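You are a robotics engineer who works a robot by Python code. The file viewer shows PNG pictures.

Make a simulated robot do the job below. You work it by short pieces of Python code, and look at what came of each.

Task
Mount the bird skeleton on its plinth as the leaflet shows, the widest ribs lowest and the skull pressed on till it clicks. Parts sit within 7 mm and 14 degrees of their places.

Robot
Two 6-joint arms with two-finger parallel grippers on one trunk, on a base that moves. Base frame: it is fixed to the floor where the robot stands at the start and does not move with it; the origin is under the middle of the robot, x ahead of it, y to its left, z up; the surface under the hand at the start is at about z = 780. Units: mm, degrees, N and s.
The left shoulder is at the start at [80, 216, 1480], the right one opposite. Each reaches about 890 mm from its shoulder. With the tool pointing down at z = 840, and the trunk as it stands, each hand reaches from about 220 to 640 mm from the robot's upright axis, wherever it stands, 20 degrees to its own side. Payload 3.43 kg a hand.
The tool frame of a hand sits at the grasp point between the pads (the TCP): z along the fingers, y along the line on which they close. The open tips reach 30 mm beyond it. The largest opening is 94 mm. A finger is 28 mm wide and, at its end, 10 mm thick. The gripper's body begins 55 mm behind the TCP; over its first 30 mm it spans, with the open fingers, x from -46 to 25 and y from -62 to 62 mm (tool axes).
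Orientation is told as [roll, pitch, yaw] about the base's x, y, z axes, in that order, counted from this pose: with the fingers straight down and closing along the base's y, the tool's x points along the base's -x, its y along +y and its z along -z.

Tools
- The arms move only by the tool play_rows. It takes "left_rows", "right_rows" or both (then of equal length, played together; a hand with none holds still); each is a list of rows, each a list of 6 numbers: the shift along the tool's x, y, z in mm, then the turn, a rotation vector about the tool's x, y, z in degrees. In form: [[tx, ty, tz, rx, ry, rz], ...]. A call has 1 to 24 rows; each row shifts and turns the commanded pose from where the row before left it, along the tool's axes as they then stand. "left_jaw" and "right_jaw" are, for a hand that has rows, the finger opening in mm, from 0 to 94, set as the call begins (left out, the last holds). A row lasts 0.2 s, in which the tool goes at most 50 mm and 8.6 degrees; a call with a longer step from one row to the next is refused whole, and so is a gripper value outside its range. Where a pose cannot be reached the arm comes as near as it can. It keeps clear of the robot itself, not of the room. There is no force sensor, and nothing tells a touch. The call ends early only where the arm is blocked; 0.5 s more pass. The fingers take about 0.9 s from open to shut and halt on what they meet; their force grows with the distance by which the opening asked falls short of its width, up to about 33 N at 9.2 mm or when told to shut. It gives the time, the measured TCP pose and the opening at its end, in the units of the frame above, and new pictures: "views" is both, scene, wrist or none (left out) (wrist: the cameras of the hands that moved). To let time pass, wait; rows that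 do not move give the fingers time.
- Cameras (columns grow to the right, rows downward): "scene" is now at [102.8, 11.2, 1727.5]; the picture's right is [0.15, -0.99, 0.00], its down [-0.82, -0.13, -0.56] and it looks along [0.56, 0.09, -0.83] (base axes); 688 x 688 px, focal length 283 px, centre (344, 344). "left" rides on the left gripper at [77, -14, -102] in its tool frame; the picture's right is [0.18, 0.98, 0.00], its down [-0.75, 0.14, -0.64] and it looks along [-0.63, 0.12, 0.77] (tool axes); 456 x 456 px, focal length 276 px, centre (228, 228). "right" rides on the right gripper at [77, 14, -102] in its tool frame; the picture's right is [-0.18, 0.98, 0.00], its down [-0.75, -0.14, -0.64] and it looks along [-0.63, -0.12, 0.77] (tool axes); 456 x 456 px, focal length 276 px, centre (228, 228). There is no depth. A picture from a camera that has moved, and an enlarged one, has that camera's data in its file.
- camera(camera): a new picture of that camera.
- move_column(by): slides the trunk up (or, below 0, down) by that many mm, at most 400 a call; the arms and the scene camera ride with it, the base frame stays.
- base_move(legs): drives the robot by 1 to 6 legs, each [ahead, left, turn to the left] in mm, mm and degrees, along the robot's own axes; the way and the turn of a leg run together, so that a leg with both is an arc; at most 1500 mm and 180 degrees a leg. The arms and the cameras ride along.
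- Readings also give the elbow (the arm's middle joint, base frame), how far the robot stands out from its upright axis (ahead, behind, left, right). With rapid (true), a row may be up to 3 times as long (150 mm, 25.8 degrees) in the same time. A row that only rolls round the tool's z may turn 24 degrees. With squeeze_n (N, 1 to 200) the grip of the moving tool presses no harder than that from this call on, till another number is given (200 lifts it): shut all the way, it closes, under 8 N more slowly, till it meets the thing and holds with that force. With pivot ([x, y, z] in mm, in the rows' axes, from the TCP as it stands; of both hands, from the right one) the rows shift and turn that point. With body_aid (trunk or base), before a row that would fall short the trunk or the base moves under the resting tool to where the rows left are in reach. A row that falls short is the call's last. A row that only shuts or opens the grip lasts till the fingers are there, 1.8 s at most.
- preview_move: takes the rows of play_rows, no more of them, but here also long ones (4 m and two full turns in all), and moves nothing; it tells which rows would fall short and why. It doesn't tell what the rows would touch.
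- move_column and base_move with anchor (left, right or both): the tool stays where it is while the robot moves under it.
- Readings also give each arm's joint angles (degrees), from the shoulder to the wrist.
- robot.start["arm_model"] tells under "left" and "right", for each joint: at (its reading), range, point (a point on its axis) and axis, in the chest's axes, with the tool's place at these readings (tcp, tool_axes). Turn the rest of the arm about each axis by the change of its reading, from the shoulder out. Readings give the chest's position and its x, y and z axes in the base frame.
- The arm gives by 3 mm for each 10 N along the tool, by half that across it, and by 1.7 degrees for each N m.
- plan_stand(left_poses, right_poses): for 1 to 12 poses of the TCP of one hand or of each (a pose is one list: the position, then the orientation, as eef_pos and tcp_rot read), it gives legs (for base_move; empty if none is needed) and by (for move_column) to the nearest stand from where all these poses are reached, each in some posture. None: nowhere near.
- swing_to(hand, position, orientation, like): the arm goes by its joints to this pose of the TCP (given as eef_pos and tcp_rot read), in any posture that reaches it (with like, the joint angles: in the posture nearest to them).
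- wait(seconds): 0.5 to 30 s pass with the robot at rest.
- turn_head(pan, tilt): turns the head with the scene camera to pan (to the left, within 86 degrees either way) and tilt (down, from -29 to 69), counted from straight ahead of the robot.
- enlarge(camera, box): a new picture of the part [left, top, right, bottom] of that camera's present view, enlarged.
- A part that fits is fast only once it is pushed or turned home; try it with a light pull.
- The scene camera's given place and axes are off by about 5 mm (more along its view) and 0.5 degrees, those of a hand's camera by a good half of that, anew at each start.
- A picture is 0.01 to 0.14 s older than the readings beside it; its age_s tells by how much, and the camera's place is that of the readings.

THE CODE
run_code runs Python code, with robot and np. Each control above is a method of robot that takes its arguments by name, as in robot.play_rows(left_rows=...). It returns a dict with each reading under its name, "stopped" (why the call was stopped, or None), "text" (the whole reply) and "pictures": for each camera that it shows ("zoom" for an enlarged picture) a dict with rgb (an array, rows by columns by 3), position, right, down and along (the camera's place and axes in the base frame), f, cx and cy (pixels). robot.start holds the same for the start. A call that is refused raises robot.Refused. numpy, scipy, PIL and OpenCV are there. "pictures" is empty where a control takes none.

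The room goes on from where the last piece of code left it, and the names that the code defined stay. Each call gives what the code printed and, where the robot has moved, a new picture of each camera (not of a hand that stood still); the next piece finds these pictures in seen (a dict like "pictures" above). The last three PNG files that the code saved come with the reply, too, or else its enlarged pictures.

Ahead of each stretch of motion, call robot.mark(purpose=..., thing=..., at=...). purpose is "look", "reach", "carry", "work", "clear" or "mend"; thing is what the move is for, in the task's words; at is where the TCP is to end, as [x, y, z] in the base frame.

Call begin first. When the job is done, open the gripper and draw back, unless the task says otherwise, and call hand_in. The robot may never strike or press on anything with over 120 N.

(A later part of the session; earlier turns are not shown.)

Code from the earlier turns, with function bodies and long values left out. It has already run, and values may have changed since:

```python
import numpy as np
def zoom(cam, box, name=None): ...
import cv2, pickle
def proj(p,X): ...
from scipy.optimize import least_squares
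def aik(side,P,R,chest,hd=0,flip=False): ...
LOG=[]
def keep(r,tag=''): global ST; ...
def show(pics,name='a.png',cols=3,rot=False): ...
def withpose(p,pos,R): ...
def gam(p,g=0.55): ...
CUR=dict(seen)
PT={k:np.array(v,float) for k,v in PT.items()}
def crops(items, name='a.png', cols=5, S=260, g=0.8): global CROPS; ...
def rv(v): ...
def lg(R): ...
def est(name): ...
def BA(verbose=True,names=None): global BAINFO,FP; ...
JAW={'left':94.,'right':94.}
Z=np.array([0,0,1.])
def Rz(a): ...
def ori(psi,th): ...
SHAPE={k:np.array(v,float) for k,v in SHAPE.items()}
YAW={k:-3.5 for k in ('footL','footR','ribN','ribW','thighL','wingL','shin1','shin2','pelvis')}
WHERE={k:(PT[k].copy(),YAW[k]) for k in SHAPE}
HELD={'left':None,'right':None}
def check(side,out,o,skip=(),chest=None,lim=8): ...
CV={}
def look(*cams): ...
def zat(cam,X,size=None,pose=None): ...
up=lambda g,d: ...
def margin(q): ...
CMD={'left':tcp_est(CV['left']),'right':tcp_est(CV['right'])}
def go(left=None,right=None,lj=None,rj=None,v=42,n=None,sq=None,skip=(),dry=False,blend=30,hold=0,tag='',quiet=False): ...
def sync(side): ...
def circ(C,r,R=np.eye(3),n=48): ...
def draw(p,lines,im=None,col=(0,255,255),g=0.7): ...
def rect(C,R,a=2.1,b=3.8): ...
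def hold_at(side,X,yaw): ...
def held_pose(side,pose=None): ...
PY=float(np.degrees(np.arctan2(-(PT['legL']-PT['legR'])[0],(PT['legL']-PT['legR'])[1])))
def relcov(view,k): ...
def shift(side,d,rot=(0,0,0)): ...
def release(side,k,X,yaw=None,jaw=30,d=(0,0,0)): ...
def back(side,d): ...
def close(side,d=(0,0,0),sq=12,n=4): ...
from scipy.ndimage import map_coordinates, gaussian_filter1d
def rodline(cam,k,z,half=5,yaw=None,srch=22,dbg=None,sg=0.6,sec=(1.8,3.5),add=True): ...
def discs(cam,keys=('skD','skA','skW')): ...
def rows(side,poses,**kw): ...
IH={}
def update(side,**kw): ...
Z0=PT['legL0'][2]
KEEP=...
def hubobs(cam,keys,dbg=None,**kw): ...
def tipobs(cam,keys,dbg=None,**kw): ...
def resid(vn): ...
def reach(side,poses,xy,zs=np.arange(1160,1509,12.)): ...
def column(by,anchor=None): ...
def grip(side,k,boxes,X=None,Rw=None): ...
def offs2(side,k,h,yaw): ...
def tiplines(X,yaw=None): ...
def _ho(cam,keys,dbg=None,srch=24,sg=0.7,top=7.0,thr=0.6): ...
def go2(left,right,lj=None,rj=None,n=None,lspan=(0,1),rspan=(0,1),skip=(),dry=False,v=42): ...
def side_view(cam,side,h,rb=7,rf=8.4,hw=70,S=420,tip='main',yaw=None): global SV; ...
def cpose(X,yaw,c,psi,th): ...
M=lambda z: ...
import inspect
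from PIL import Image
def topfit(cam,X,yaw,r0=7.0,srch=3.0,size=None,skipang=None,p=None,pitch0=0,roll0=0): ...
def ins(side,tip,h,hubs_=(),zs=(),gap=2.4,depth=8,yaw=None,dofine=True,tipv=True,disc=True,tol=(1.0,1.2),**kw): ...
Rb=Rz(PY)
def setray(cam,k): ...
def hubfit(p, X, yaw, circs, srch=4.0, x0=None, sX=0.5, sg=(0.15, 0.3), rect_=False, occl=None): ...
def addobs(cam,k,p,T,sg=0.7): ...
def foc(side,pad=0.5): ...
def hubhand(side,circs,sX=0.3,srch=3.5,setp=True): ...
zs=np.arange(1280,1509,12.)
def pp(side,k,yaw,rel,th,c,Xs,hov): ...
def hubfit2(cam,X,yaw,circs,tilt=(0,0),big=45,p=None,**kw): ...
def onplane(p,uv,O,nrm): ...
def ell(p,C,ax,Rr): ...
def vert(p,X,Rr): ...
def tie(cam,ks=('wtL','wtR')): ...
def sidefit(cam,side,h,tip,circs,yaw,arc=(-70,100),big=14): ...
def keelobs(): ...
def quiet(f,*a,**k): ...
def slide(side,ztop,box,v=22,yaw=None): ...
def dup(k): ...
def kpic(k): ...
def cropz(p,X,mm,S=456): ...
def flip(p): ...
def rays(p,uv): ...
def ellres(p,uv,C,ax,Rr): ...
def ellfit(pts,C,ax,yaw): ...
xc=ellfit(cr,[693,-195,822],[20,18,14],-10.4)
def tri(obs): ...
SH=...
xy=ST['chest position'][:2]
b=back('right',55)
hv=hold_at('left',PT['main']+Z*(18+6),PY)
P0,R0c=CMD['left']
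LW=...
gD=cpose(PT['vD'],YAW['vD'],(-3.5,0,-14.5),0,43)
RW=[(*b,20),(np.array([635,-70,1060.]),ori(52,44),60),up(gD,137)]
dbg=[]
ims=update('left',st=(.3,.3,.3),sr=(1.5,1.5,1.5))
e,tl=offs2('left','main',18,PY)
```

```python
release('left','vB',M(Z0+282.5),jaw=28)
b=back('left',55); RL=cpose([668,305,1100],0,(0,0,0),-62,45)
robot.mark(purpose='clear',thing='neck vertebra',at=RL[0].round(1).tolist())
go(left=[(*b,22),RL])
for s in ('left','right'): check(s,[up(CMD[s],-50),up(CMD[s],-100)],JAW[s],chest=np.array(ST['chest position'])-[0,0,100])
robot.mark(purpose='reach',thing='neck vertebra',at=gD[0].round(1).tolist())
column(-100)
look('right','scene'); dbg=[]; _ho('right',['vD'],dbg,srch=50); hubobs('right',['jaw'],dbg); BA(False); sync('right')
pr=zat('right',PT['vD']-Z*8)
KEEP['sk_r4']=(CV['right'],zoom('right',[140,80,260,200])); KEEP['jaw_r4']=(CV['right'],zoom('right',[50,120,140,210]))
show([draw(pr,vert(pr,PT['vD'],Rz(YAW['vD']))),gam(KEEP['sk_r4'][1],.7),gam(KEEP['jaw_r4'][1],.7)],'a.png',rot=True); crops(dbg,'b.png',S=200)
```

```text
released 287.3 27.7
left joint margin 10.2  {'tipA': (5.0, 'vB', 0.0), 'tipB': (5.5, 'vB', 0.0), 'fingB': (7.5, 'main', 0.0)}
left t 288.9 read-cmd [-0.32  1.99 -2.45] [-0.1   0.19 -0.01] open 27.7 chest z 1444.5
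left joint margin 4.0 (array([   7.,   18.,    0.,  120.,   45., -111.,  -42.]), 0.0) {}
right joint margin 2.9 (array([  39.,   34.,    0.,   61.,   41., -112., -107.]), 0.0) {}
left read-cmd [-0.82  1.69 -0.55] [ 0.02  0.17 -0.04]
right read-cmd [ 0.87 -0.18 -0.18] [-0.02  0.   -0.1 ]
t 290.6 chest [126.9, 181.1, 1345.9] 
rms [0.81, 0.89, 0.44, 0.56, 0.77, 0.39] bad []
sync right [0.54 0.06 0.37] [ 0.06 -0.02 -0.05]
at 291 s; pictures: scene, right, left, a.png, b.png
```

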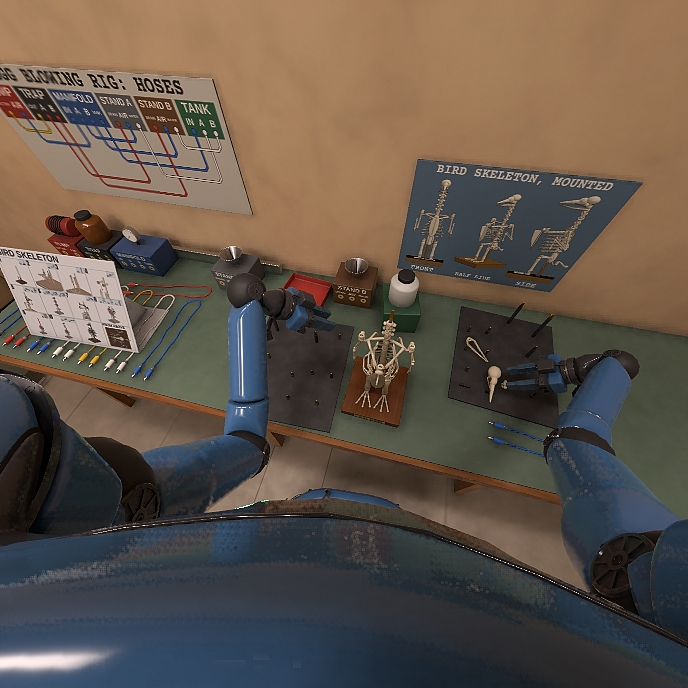

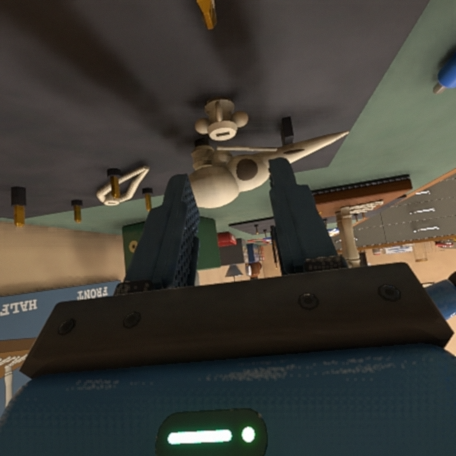

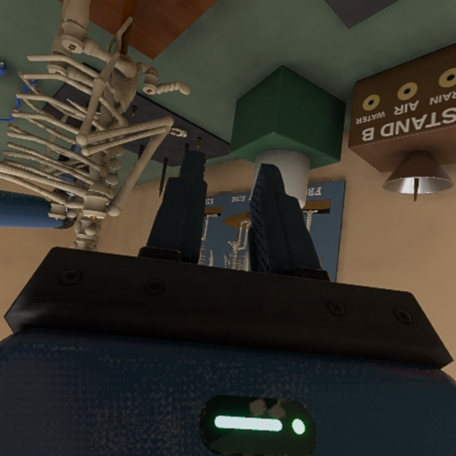

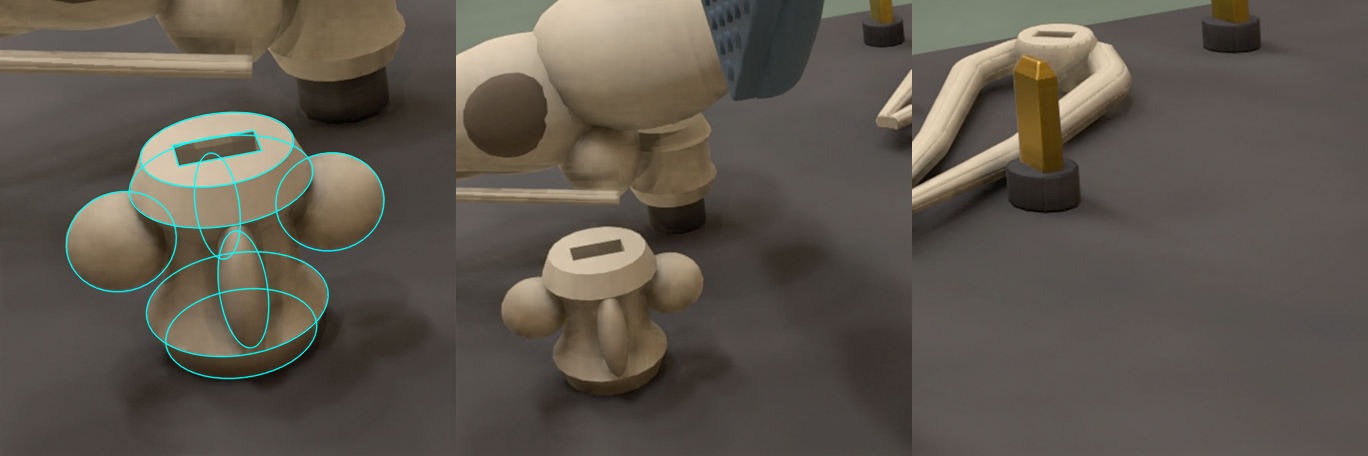

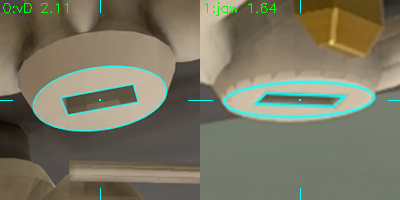

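```python
KEEP['skhub_r4']=(CV['right'],zoom('right',[165,120,241,196])); KEEP['sk_r4w']=(CV['right'],zoom('right',[180,80,355,255])); KEEP['jaw_r4']=(CV['right'],zoom('right',[80,145,165,230]))
gD=cpose(PT['vD'],YAW['vD'],(-2.7,0,-14.3),0,43)
go(right=[(*up(gD,14),6),gD],n=6)
look('right'); dbg=[]; _ho('right',['vD'],dbg,srch=40); BA(False); sync('right')
P,R=CMD['right']; cr=Rz(YAW['vD']).T@(P+R@[13.5,0,29.7]-PT['vD']); print('corner',cr,lg(R@gD[1].T))
pr=zat('right',PT['vD']-Z*8); KEEP['sk_r5']=(CV['right'],zoom('right',[160,150,280,270])); KEEP['jaw_r5']=(CV['right'],zoom('right',[85,185,170,270]))
show([draw(pr,vert(pr,PT['vD'],Rz(YAW['vD']))),gam(KEEP['sk_r5'][1],.7),gam(KEEP['jaw_r5'][1],.7),gam(KEEP['skhub_r4'][1],.7),gam(KEEP['sk_r4w'][1],.7),gam(KEEP['jaw_r4'][1],.7)],'a.png',rot=True)
```

```text
right joint margin 11.2  {'tipA': (3.9, 'bench', 0.93), 'tipB': (3.9, 'bench', 0.93)}
right t 292.2 read-cmd [-0.16  0.45  0.31] [0.14 0.19 0.1 ] open 41.9 chest z 1345.9
rms [0.81, 0.89, 0.44, 0.59, 0.77, 0.39] bad []
sync right [-0.55  0.74 -1.26] [0.11 0.22 0.12]
corner [ -2.12   0.82 -15.62] [0.11 0.22 0.12]
at 292 s; pictures: scene, right, a.png
```

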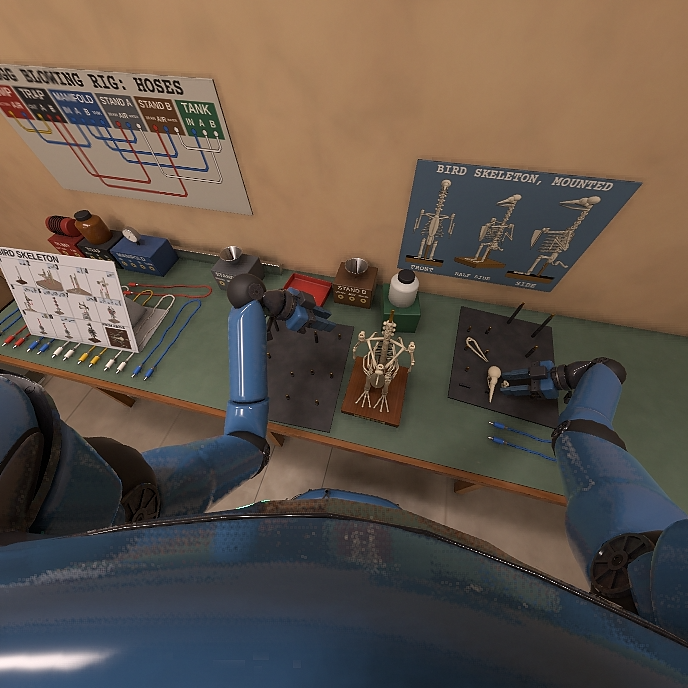

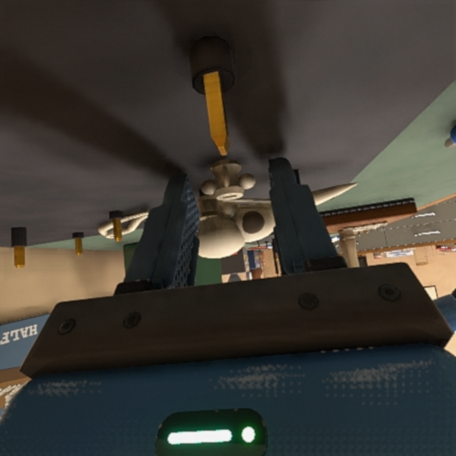

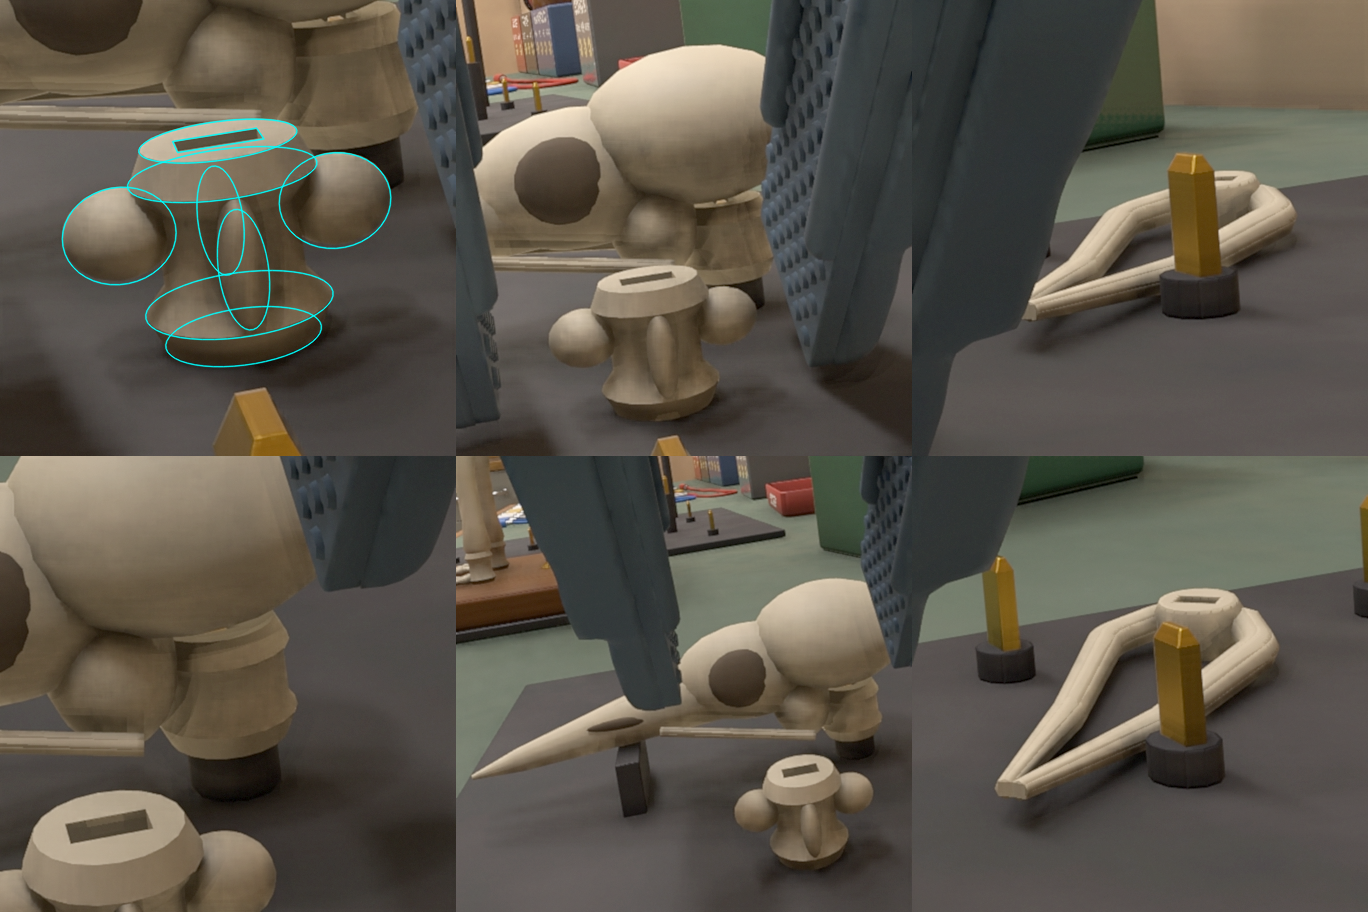

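```python
close('right',d=Rz(YAW['vD'])@[0,-0.8,0.9],sq=18,n=4)
look('right'); dbg=[]; dup('vD'); _ho('right',['vD2'],dbg,srch=30); BA(False); sync('right'); print(PT['vD2']-PT['vD'])
pr=zat('right',PT['vD']-Z*8)
T,Rr,o,p=hubfit2('right',PT['vD2'],YAW['vD'],[(0,7,170),(-3,8.4,55),(-15,8.4,85),(-18,7,55)],(0,0),big=8,p=pr)
show([draw(pr,vert(pr,PT['vD2'],Rz(YAW['vD']))),gam(pr,.7),o],'a.png',rot=True)
```

```text
closed 293.5 28.1
rms [0.81, 0.89, 0.44, 0.61, 0.77, 0.39] bad []
sync right [ 0.53 -0.34  0.16] [-0.24 -0.11  0.13]
[ 0.37 -0.14 -0.01]
coarse [0.   0.03] 1.71
hubfit shift [ 0.18  0.   -0.01] roll,pitch [-0.81 -0.17] sd [0.09 0.12] circles [(0, np.float64(6.99)), (np.float64(-2.99), np.float64(8.4)), (np.float64(-14.99), np.float64(8.39)), (np.float64(-17.98), np.float64(7.0))]
at 294 s; pictures: scene, right, a.png
```

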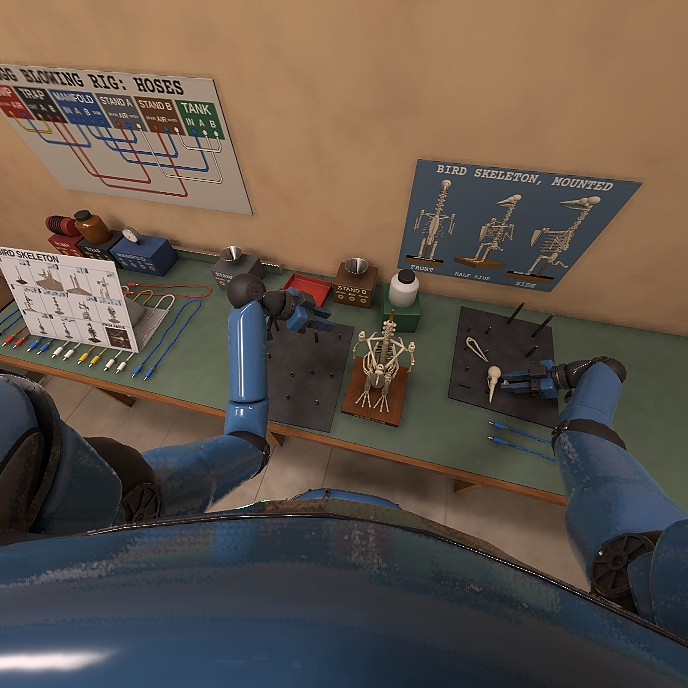

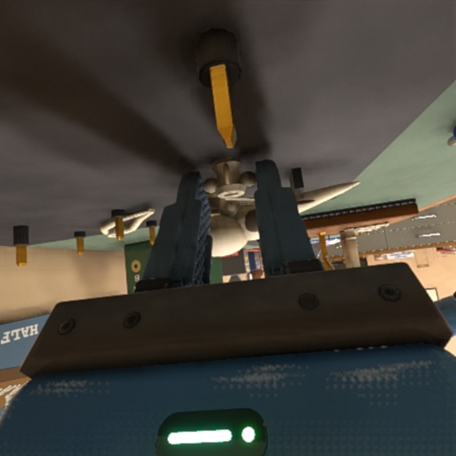

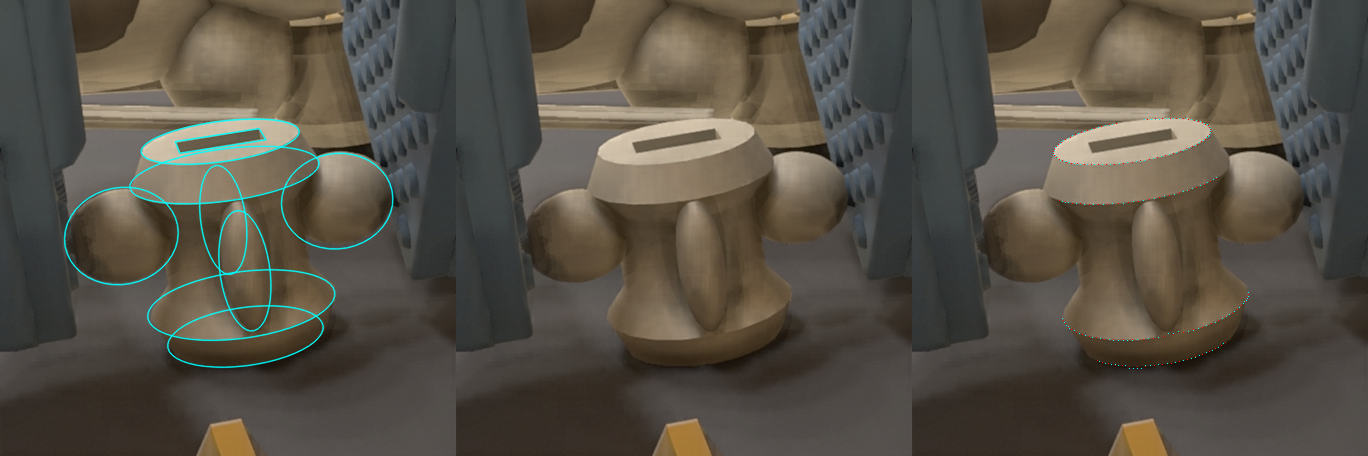

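```python
grip('right','vD',[[185,135,275,225]],X=T,Rw=Rr)
robot.mark(purpose='carry',thing='neck vertebra',at=hold_at('right',M(Z0+300.5),PY)[0].round(1).tolist())
column(104)
hv=hold_at('right',PT['main']+Z*(18+6),PY)
RW=[(*hold_at('right',[665,-150,1000],45),60),(*hold_at('right',PT['main']+[8,-50,40],PY+4),25),(*up(hv,7),5),hv]
go(right=RW)
look('right','left'); dbg=[]
tipobs('right',['main'],dbg); rodline('right','main',1112,dbg=dbg,half=4); rodline('right','main',1095,dbg=dbg,half=3); discs('right'); hubobs('right',['jaw'],dbg)
tipobs('left',['main'],dbg); rodline('left','main',1100,dbg=dbg,half=4); discs('left'); hubobs('left',['jaw'],dbg)
BA(False); sync('right'); ims=update('right',st=(.3,.3,.3),sr=(1.5,1.5,1.5))
print(offs2('right','main',18,PY),relcov(CV['right'],'main'),resid(CV['right']))
X,Rp=held_pose('right'); pl=zat('left',X-Z*14); ims.append(draw(pl,vert(pl,X,Rp)[2:5]+tiplines(PT['main'])[:1]))
crops(dbg,'b.png',S=200); show(ims,'c.png',rot=True); side_view('right','right',18,hw=110)
```

```text
in hand [ 1.72  0.19 20.79] 
left read-cmd [-0.72  2.29 -2.45] [-0.01  0.23 -0.11]
right read-cmd [ 1.27 -1.08 -0.48] [ 0.04 -0.02  0.02]
t 295.4 chest [128.2, 181.2, 1448.7] 
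right joint margin 9.5  {'held': (2.3, 'main', 0.99)}
right t 299.3 read-cmd [ 1.54  0.45 -1.37] [-0.05 -0.21 -0.02] open 0.0 chest z 1448.7
discs ['skD', 'skA', 'skW']
discs []
rms [0.81, 0.89, 0.44, 0.61, 0.77, 0.39] bad []
sync right [ 1.28  0.22 -0.55] [-0.1  -0.25 -0.16]
in-hand change [-0.24 -0.47 -0.47 -1.03  1.12 -0.61] sd [0.28 0.24 0.16 0.87 1.39 1.48] n 11 of 1693
(array([ 0.82, -0.5 ,  5.05]), array([-1.1 ,  0.86, -0.77])) [0.24 0.06 0.12] {'main': [1.4, -0.2], 'main@r140_1112': [-0.7, 0.1], 'main@r140_1095': [-0.2, 0.0], 'skD': [-0.1, 0.2], 'skA': [0.1, 0.1], 'skW': [-0.1, 0.1], 'jaw': [-0.2, -0.3]}
B px [215.77 250.45] tip px [209.16 139.93] per mm xyz [[3.1, 7.5], [21.0, -3.9], [2.9, 20.3]] ray [ 0.93 -0.09 -0.36] [ 0. -0.]
at 299 s; pictures: scene, right, left, b.png, c.png, a.png
```

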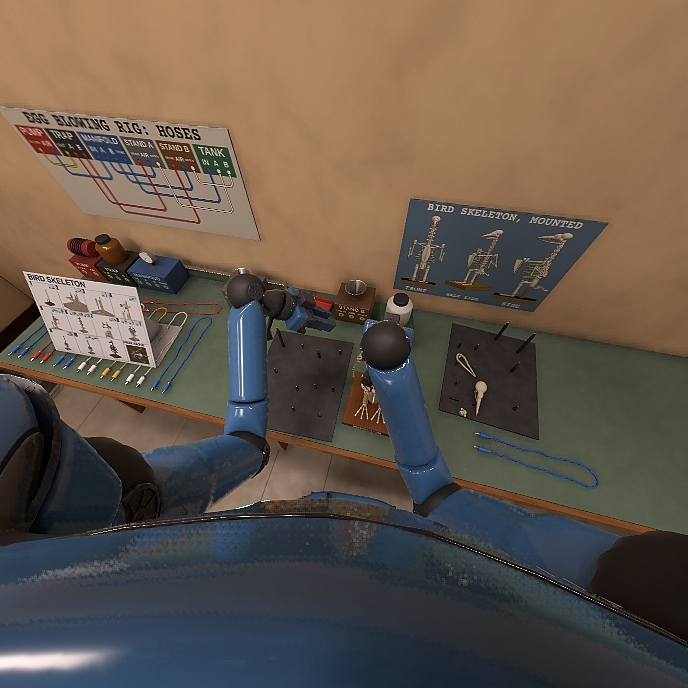

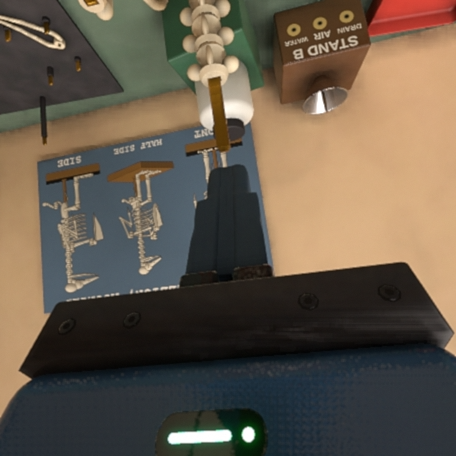

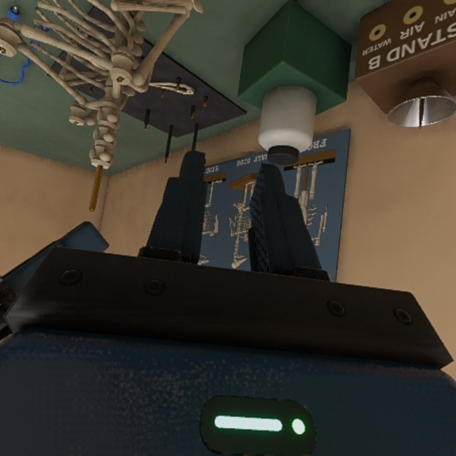

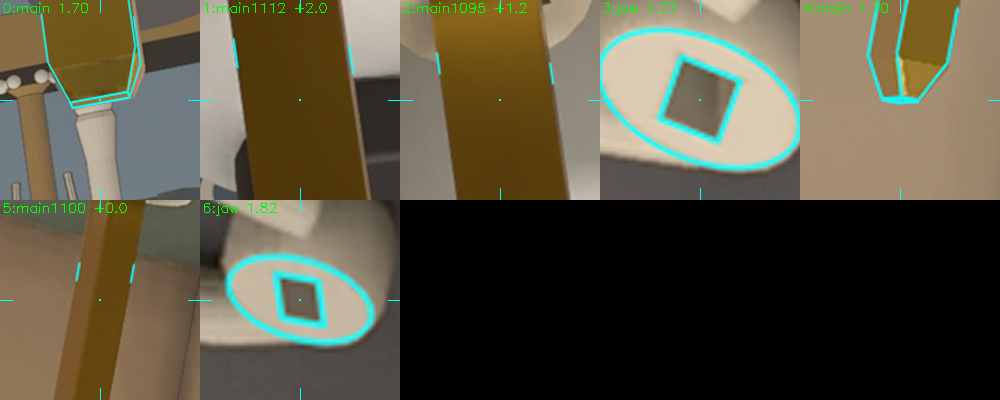

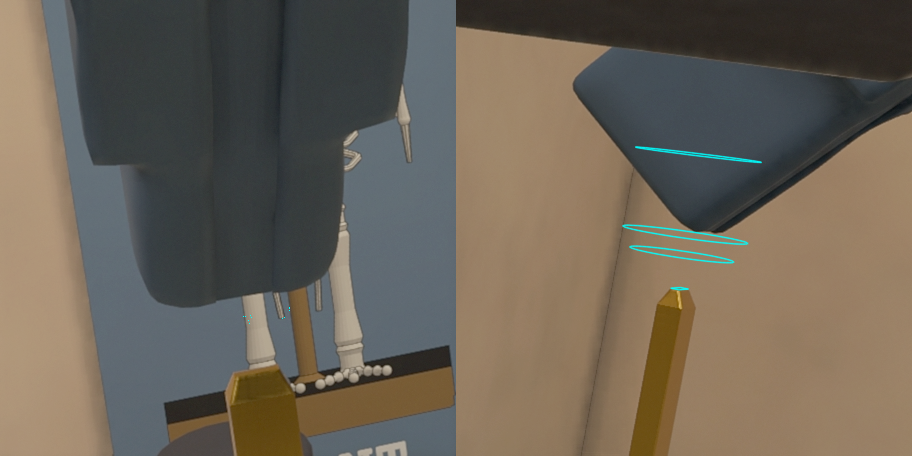

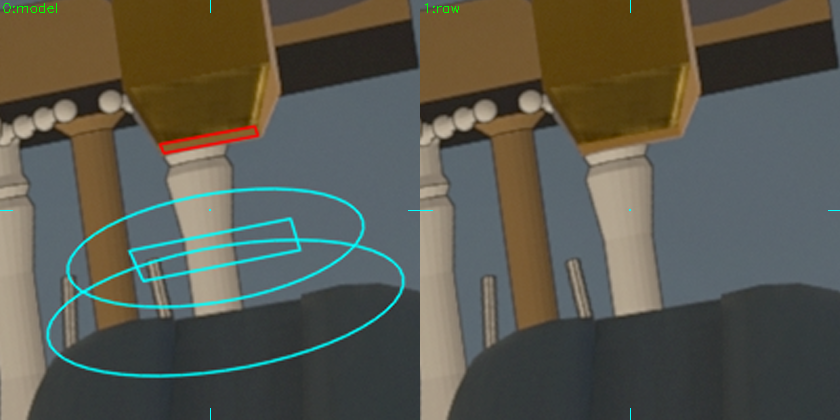

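```python
HELD['right']=None; JAW['right']=0
look('scene'); hubobs('scene',['jaw']); 
for k in ('skD',): pass
BA(False)
a=withpose(zoom('scene',[430,355,545,470]),*est(CV['scene']))
ims=[draw(a,[ell(a,xc[:3],xc[3:6],Rz(-10.4)@rv([0,xc[6],0])),circ([600.7,-177,800.3],1)],g=.8)]
b=cv2.resize(gam(a,.8)[270:410,130:270],(688,688),interpolation=cv2.INTER_CUBIC)
show(ims+[b],'a.png'); pV=a
```

```text
rms [0.81, 0.89, 0.44, 0.61, 0.77, 0.39] bad []
at 299 s; pictures: a.png
```

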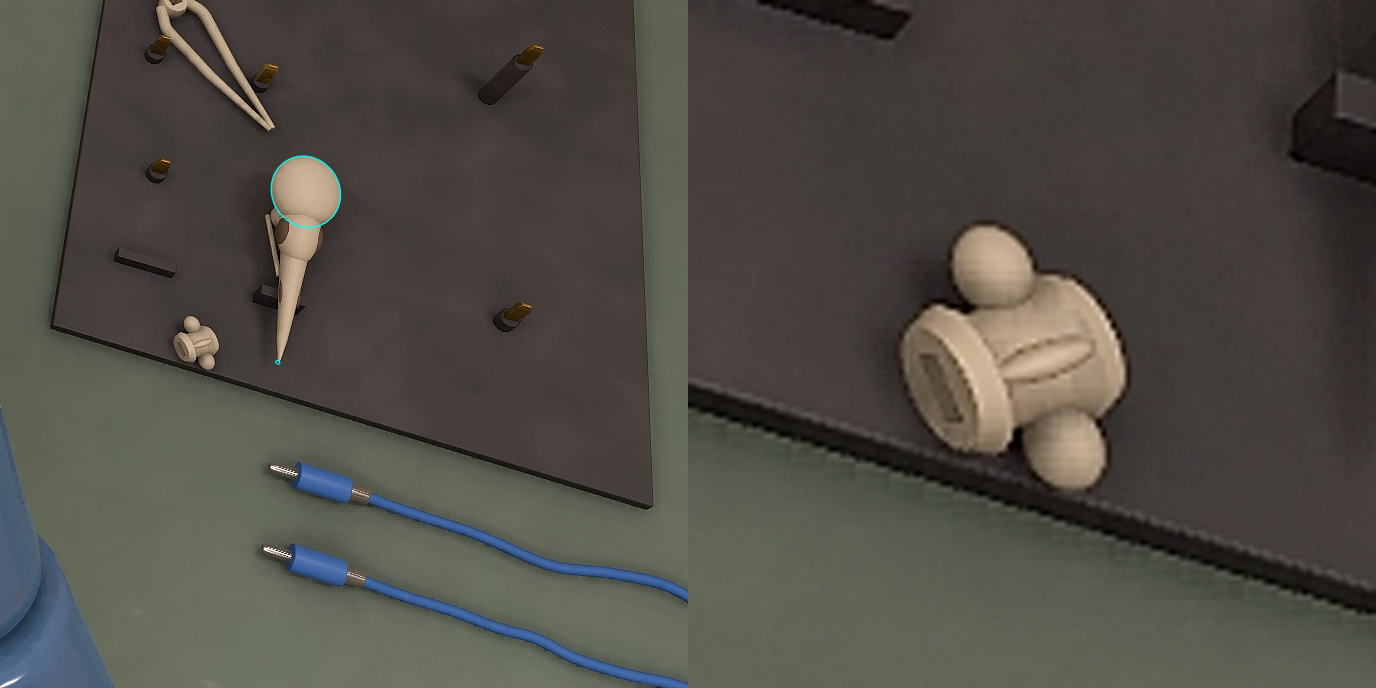

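```python
def c2p(u,v): return np.array([130+(u-688)*140/688,270+v*140/688])
Q=cropz(pV,onplane(pV,c2p(1020,360),np.array([0,0,797.]),Z),26,S=600)
X0=onplane(pV,c2p(1030,357),np.array([0,0,797.5]),Z); print(X0)
res={}
for nm,ze in (('top visible',0.),('bottom visible',-18.)):
    best=None
    for az in (110,-70):
      for sg in (1,-1):
        a=np.array([np.cos(np.radians(az)),np.sin(np.radians(az)),0]); xx=Z*sg; R0_=np.c_[xx,np.cross(a,xx),a]
        def pts(x):
            Rr=rv(x[3:])@R0_; T=X0+x[:3]+Rr[:,2]*7.1; ky=np.sign(Rr[0,1]); fx=np.sign(Rr[2,0])
            return T,Rr,T+np.array([[0,ky*9.7,-7.1],[0,-ky*9.7,-7.1],[0,0,ze],[fx*8.5,0,-9.5]])@Rr.T
        uv=np.array([c2p(993,263),c2p(1067,452),c2p(942,387),c2p(1047,361)])
        s=least_squares(lambda x:np.r_[((proj(pV,pts(x)[2])-uv)/[[.5],[.5],[.5],[1]]).ravel(),x[2]/1.,x[3:]/40],np.zeros(6))
        if best is None or s.cost<best[0]: best=(s.cost,*pts(s.x)[:2])
    res[nm]=best; print(nm,round(best[0],2),best[1],best[2].round(2).tolist())
show([draw(Q,vert(Q,*res[k][1:]),g=.8) for k in res]+[gam(Q,.8)],'a.png',cols=2)
```

```text
[ 606.99 -137.41  797.5 ]
top visible 48.44 [ 604.2  -130.21  795.  ] [[-0.4, 0.87, -0.27], [0.3, 0.41, 0.86], [0.87, 0.26, -0.42]]
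bottom visible 11.88 [ 609.79 -143.72  797.84] [[-0.26, -0.87, 0.43], [-0.11, -0.41, -0.9], [0.96, -0.28, 0.01]]
at 299 s; pictures: a.png
```

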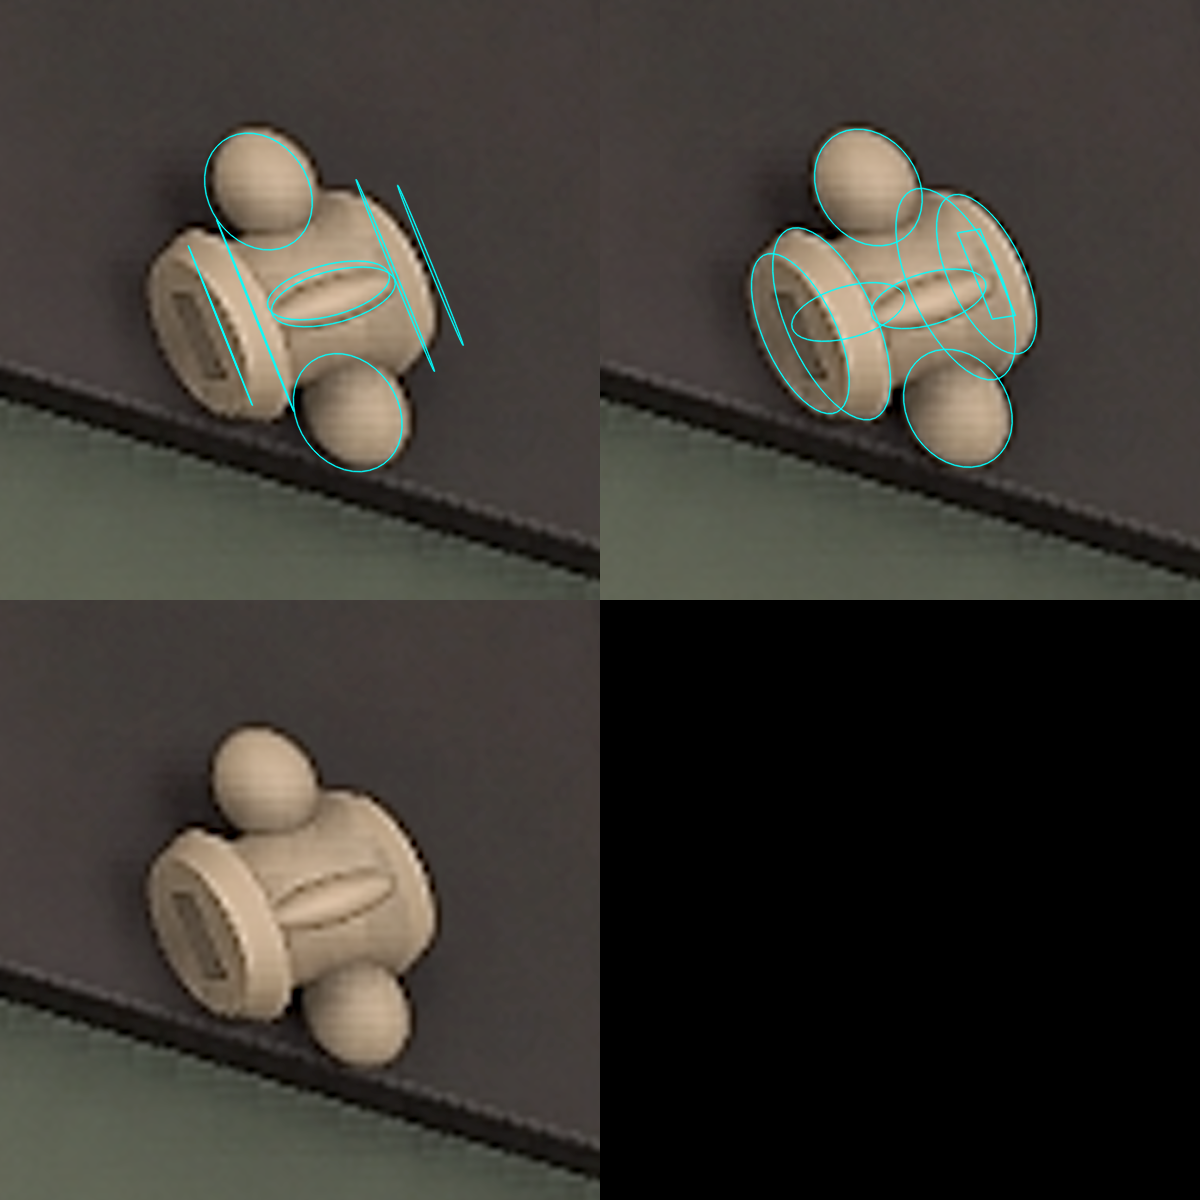

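```python
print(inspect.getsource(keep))
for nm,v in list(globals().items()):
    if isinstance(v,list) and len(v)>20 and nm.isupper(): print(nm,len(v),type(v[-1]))
TV,RV=res['bottom visible'][1:]
ch=np.array(ST['chest position'])
# part frame with -x up in the lying state, so that approach direction (+x, down) is the usual psi_rel=0
RVp=RV@Rz(180); print(RVp.round(2))
K0=TV+RVp@[0,0,-7.1]
for th in (45,50,55,60,65):
    for roll in (0,180):
        Rrel=ori(0,th)@Rz(roll); R=RVp@Rrel; P=K0-R@np.array([0,0,22.]); out=[]
        for z in (1340,1400,1448):
            q=aik('right',P,R,[ch[0],ch[1],z]); out.append((z,round(margin(q),1),None if q is None else q.round(0).tolist()))
        print(th,roll,out[0][:2],out[1][:2],out[2])
Image.fromarray(np.zeros((8,8,3),np.uint8)).save('a.png')
```

```text
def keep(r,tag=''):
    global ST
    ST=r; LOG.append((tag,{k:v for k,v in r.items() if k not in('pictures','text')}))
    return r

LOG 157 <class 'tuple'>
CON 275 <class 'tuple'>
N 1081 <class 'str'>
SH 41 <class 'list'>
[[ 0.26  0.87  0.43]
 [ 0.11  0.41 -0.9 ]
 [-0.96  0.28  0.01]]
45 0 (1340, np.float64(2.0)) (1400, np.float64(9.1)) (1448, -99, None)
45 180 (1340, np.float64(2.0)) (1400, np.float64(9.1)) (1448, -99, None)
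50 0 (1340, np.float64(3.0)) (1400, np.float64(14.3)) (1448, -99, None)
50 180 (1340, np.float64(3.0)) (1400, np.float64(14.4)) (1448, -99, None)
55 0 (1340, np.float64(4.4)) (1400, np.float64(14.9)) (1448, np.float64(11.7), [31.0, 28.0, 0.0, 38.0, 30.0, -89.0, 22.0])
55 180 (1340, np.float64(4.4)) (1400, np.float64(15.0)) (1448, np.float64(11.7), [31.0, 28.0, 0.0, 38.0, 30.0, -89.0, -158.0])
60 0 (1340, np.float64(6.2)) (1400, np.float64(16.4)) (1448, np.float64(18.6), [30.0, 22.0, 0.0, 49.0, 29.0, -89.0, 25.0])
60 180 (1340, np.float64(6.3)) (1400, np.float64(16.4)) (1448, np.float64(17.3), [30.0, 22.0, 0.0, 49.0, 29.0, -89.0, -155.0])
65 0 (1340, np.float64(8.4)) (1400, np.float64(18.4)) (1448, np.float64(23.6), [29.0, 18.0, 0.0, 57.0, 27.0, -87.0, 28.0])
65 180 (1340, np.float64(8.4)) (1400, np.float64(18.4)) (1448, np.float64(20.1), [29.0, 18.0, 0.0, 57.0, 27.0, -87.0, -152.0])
at 299 s; pictures: a.png
```

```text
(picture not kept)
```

```python
for t,d in LOG[-6:]: print(t,d['time'],d['right_opening'],d['right_eef_pos'])
Image.fromarray(np.zeros((8,8,3),np.uint8)).save('a.png')
```

```text
288.9 41.9 [667.1, -243.6, 955.4]
 290.6 41.9 [667.7, -244.2, 855.4]
 292.2 41.9 [667.1, -243.8, 822.7]
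 293.5 28.1 [668.2, -244.6, 822.3]
 295.4 28.1 [669.3, -245.1, 925.7]
 299.3 0.0 [617.9, 152.3, 1169.4]
at 299 s; pictures: a.png
```

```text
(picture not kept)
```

```python
def relpose(be,P_in_part):
    # tool z = x_part turned by be about z_part, tool y = -z_part
    z=Rz(be)@[1,0,0]; y=np.array([0,0,-1.]); return np.array(P_in_part,float),np.c_[np.cross(y,z),y,z]
for be in (0,10,20,30,45):
    _,Rr=relpose(be,[0,0,0]); tp=np.array([-3,0,-9.])-Rr[:,2]*29.7
    g=(TV+RVp@tp,RVp@Rr); out=[]
    for z in (1340,1400,1448,1500):
        ms=[]
        for X in (PT['main']+Z*40,M(Z0+314)):
            q=aik('right',X+Rb@tp,Rb@Rr,[ch[0],ch[1],z]); ms.append(round(margin(q),1))
        out.append((z,round(margin(aik('right',*g,[ch[0],ch[1],z])),1),[float(m) for m in ms]))
    print(be,out,None if q is None else q.round(0))
Image.fromarray(np.zeros((8,8,3),np.uint8)).save('a.png')
```

```text
0 [(1340, np.float64(21.6), [1.9, 1.9]), (1400, np.float64(24.6), [1.9, 1.9]), (1448, np.float64(25.5), [1.9, 1.9]), (1500, np.float64(28.0), [1.9, 1.9])] [-49. -11.   0. 103. -89. -56.  -2.]
10 [(1340, np.float64(15.6), [7.7, 7.7]), (1400, np.float64(15.4), [7.7, 7.7]), (1448, np.float64(16.6), [7.7, 7.7]), (1500, np.float64(19.4), [7.7, 7.7])] [-43. -16.   0. 107. -89. -40.  -2.]
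20 [(1340, np.float64(9.5), [4.7, 11.1]), (1400, np.float64(10.0), [12.3, 15.9]), (1448, np.float64(11.7), [15.9, 15.9]), (1500, np.float64(15.1), [15.9, 15.9])] [-35. -19.   0. 110. -89. -22.  -1.]
30 [(1340, np.float64(4.9), [3.4, 9.9]), (1400, np.float64(6.2), [11.2, 18.8]), (1448, np.float64(8.6), [18.3, 26.0]), (1500, np.float64(13.0), [26.0, 26.0])] [-25. -21.   0. 111. -95.  -2.   5.]
45 [(1340, np.float64(2.1), [5.5, 11.8]), (1400, np.float64(4.9), [13.0, 20.5]), (1448, np.float64(8.8), [20.1, 12.1]), (1500, np.float64(16.0), [11.8, -7.1])] [ -10.  -19.    0.  109.   89.  -28. -179.]
at 299 s; pictures: a.png
```

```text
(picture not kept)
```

```python
ELL=[([0,9.7,-7.1],(4.2,5,4.2)),([0,-9.7,-7.1],(4.2,5,4.2)),([7.5,0,-9.5],(3,2.1,5.2)),([-7.5,0,-9.5],(3,2.1,5.2))]
def vsolid(Y):
    r=np.hypot(Y[...,0],Y[...,1]); z=Y[...,2]; ins_=(z<-.05)&(z>-17.95)&(r<np.interp(z,[-18,-15,-12.5,-9,-5.5,-3,0],[7,8.4,6.2,5.5,6.2,8.4,7])-.12)
    for c,ax in ELL: ins_|=(((Y-c)/ax)**2).sum(-1)<.93
    return ins_
def vcurves(p,T,Rr):
    cam=Rr.T@(p['position']-T); L=[circ([0,0,z],r,n=72) for z,r in ((0,7),(-3,8.4),(-15,8.4),(-18,7))]+[ell(dict(position=cam),np.array(c,float),ax,np.eye(3)) for c,ax in ELL]
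    for z in (0,-18):
        q=rect([0,0,z],np.eye(3))
        for i in range(4): L.append(np.linspace(q[i],q[i+1],9)[1:-1])
    A=np.vstack([l[:-1] for l in L]); B=np.vstack([l[1:] for l in L]); Mi=(A+B)/2; d=cam-Mi; d/=np.linalg.norm(d,axis=1)[:,None]
    ok=~vsolid(Mi[:,None]+np.arange(0,32,.4)[None,:,None]*d[:,None]).any(1); return Mi[ok],(Mi+(B-A)*.05)[ok]
def vfit(ps,T,Rr,occ=None,sT=2.,sR=6.,rng=(1.6,.8,.4,.3),sz=None):
    x=np.zeros(6); P=lambda x:(T+x[:3],rv(x[3:])@Rr); ims=[np.log(p['rgb'].astype(np.float32)+15) for p in ps]
    for rg in rng:
        t,r=P(x); data=[]
        for i,(p,im) in enumerate(zip(ps,ims)):
            A,B=vcurves(p,t,r)
            if occ and occ[i]: k=~occ[i](A@r.T+t); A,B=A[k],B[k]
            u=proj(p,A@r.T+t); tt=proj(p,B@r.T+t)-u; tt/=np.linalg.norm(tt,axis=1)[:,None]; N_=np.c_[tt[:,1],-tt[:,0]]; sc=p['f']/((t-p['position'])@p['along']); R_=max(rg*sc,1.5)
            ss=np.arange(-R_-3,R_+3.01,.25); Qq=u[:,None]+ss[None,:,None]*N_[:,None]-.5
            pr=np.stack([map_coordinates(im[...,j],[Qq[...,1],Qq[...,0]],order=1,mode='nearest') for j in range(3)],-1); g=np.linalg.norm(gaussian_filter1d(pr,3.5,axis=1,order=1),axis=2); g[:,np.abs(ss)>R_]=0
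            j=(np.log1p(g/.003)*(1-.25*(ss/R_)**2)).argmax(1); k=g[np.arange(len(j)),j]>.003; data.append((p,A[k],(u+ss[j][:,None]*N_)[k],N_[k],max(.7,R_/5)))
        def f(x):
            t,r=P(x); o=[]
            for p,A,e,N_,c in data:
                d=((proj(p,A@r.T+t)-e)*N_).sum(1); o.append(np.sign(d)*c*np.sqrt(np.log1p((d/c)**2))/.6*np.sqrt(40/max(40,len(d))))
            return np.concatenate(o+[x[:3]/sT,x[3:]/sR]+([[((t+r[:,2]*-9)[2]-sz[0])/sz[1],r[2,2]/.02]] if sz else []))
        s=least_squares(f,x); x=s.x
    sd=np.sqrt(np.diag(np.linalg.inv(s.jac.T@s.jac))); t,r=P(x); out=[]
    for p,A,e,N_,c in data:
        q=cropz(p,t-r[:,2]*9,22); o=gam(q,.7)
        for u in proj(q,A@r.T+t): cv2.circle(o,(int(u[0]),int(u[1])),1,(0,255,255),-1)
        out.append(o)
    print('vfit change',x.round(2),'sd',sd.round(2)); return t,r,out
look('scene'); hubobs('scene',['jaw']); BA(False); ps=zat('scene',TV)
TV2,RV2,o=vfit([ps],TV,RVp,sz=(796.4,.3)); print(TV2,RV2.round(3),TV2-RV2[:,2]*9)
def gV(T,Rr,edge=3.0,be=10):
    _,Q_=relpose(be,[0,0,0]); return T+Rr@(np.array([0,0,-9.])-Q_[:,2]*(29.7+edge)),Rr@Q_
g=gV(TV2,RV2); pre=(g[0]-g[1][:,2]*26,g[1]); WHERE.pop('vD',None); WHERE.pop('vC',None); WHERE['vC']=(M(Z0+264.5),PY)
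P0,R0c=CMD['right']; RW=[(P0+[-4,-45,12],R0c,25),(np.array([600,-90,1020.]),g[1],70),(g[0]-g[1][:,2]*70,g[1],25),pre]
go(right=RW,rj=30,dry=True); show(o,'a.png')
```

```text
rms [0.81, 0.89, 0.44, 0.61, 0.77, 0.39] bad []
vfit change [ 0.63 -0.24 -1.37  0.38 -0.24  0.86] sd [0.22 0.16 0.31 0.85 1.38 0.73]
[ 610.42 -143.97  796.47] [[ 0.26  0.86  0.44]
 [ 0.12  0.42 -0.9 ]
 [-0.96  0.28  0.  ]] [ 606.45 -135.89  796.43]
right joint margin 9.9  {}
rows 16 {'right': (489, array([29.8, 30.9, 24.5,  2.8,  2.5,  4.4]))} every row is in reach
at 299 s; pictures: scene, a.png
```

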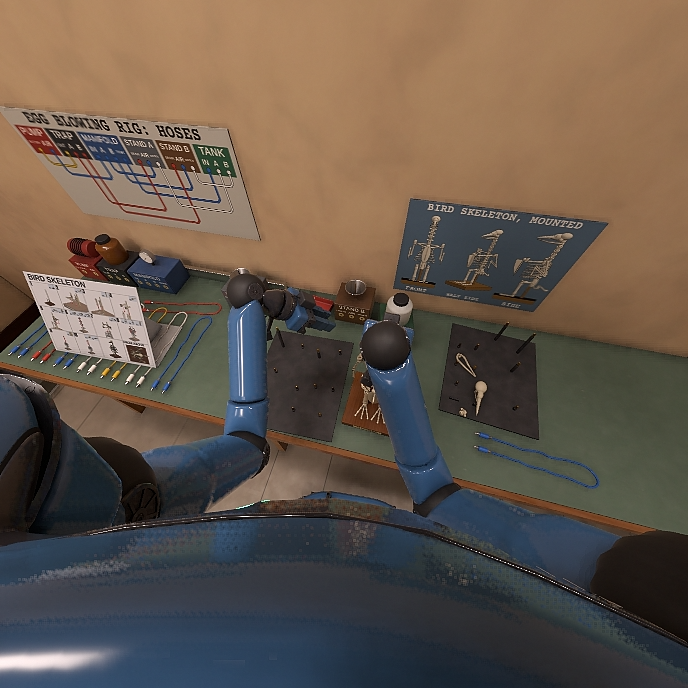

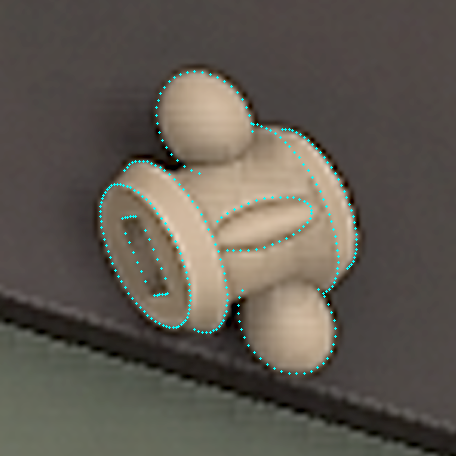

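```python
robot.mark(purpose='mend',thing='neck vertebra',at=g[0].round(1).tolist())
go(right=RW,rj=30)
look('right','scene'); dbg=[]; hubobs('right',['jaw'],dbg); hubobs('scene',['jaw'],dbg); BA(False); sync('right')
pr=zat('right',TV2-RV2[:,2]*9); TV3,RV3,o=vfit([pr],TV2,RV2,sT=1.5,sR=2,rng=(3,1.6,.8,.4,.3),sz=(796.4,.3)); print(TV3-RV3[:,2]*9)
show([o[0][::-1,::-1],gam(pr,.7)[::-1,::-1],gam(zat('scene',TV2),.8)[194:494,194:494]],'a.png')
```

```text
right joint margin 9.9  {}
right t 303.0 read-cmd [-1.9  -0.91 -1.04] [ 0.28 -0.01 -0.01] open 30.0 chest z 1448.7
rms [0.8, 0.89, 0.44, 0.61, 0.76, 0.39] bad []
sync right [-1.99 -1.37 -0.94] [0.32 0.06 0.01]
vfit change [-1.78 -0.68 -0.41  1.01 -1.6  -0.02] sd [0.22 0.09 0.17 0.23 0.3  0.18]
[ 604.67 -136.57  796.05]
at 303 s; pictures: scene, right, a.png
```

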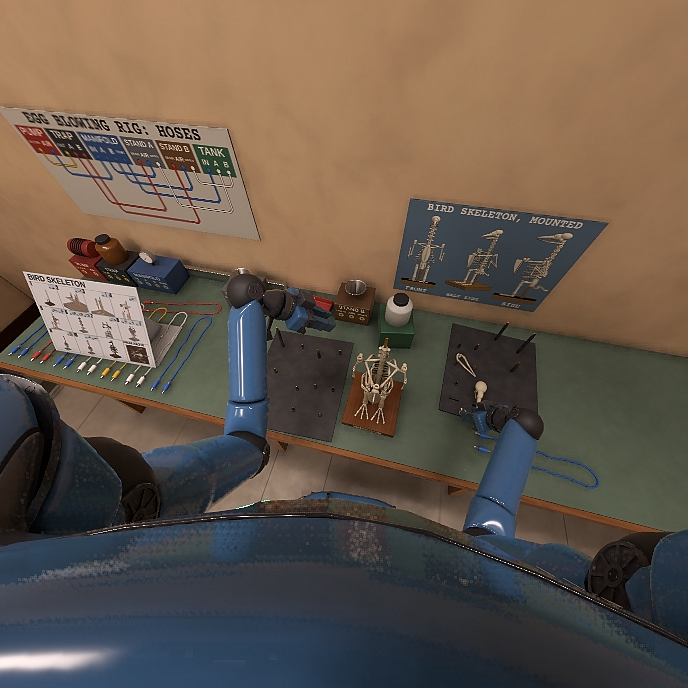

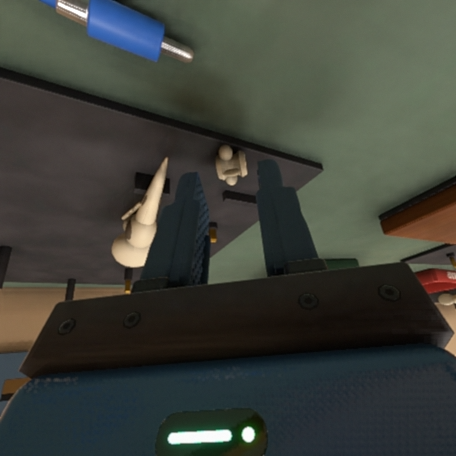

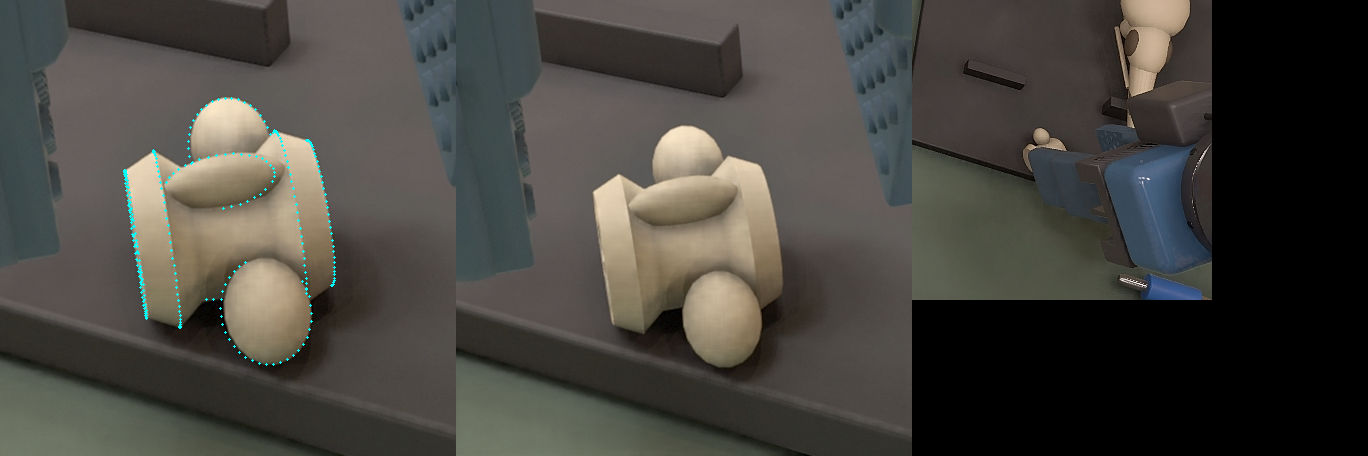

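```python
ELL=[([0,9.7,-7.0],(4.1,5,3.9)),([0,-9.7,-7.0],(4.1,5,3.9)),([7.5,0,-9.1],(3,2.1,5.5)),([-7.5,0,-9.1],(3,2.1,5.5))]
TV3,RV3,o=vfit([pr],TV3,RV3,sT=1.5,sR=2,rng=(.8,.4,.3)); print(TV3-RV3[:,2]*9)
g=gV(TV3,RV3,edge=3.3)
go(right=[(g[0]-g[1][:,2]*10,g[1],5),g],n=5)
look('right'); BA(False); sync('right')
def relv(T,Rr):
    P,R=CMD['right']; C=T-Rr[:,2]*9; y=R.T@(C-P); print('centre in tool',y,'edge distance',y[2]-29.7,'rot',lg(R.T@gV(T,Rr)[1])); return y
pr=zat('right',TV3-RV3[:,2]*9); TV4,RV4,o=vfit([pr],TV3,RV3,occ=[foc('right')],sT=1.0,sR=1,rng=(3,1.6,.8,.4,.3)); y=relv(TV4,RV4)
P,R=CMD['right']; h=ST['right_opening']/2; L=[np.array([[-13.5,s*h,10],[-13.5,s*h,29.7],[13.5,s*h,29.7],[13.5,s*h,10]])@R.T+P for s in (1,-1)]
show([o[0],draw(pr,L)],'a.png',rot=True)
```

```text
vfit change [-0.15 -0.04  0.18  0.09 -0.43 -0.02] sd [0.25 0.1  0.2  0.24 0.29 0.17]
[ 604.52 -136.61  796.22]
right joint margin 13.5  {'tipA': (5.0, 'bench', 0.93), 'tipB': (5.1, 'bench', 0.93)}
right t 304.3 read-cmd [1.11 0.27 0.88] [-0.06  0.27  0.08] open 30.0 chest z 1448.7
rms [0.8, 0.89, 0.44, 0.61, 0.77, 0.39] bad []
sync right [1.1  0.89 1.08] [-0.01  0.26  0.02]
vfit change [ 1.74 -0.22 -0.61 -0.05 -0.04 -0.09] sd [0.22 0.09 0.14 0.21 0.25 0.16]
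centre in tool [ 0.58 -1.34 34.54] edge distance 4.843348849856429 rot [ 0.2  -0.25  0.01]
at 304 s; pictures: scene, right, a.png
```

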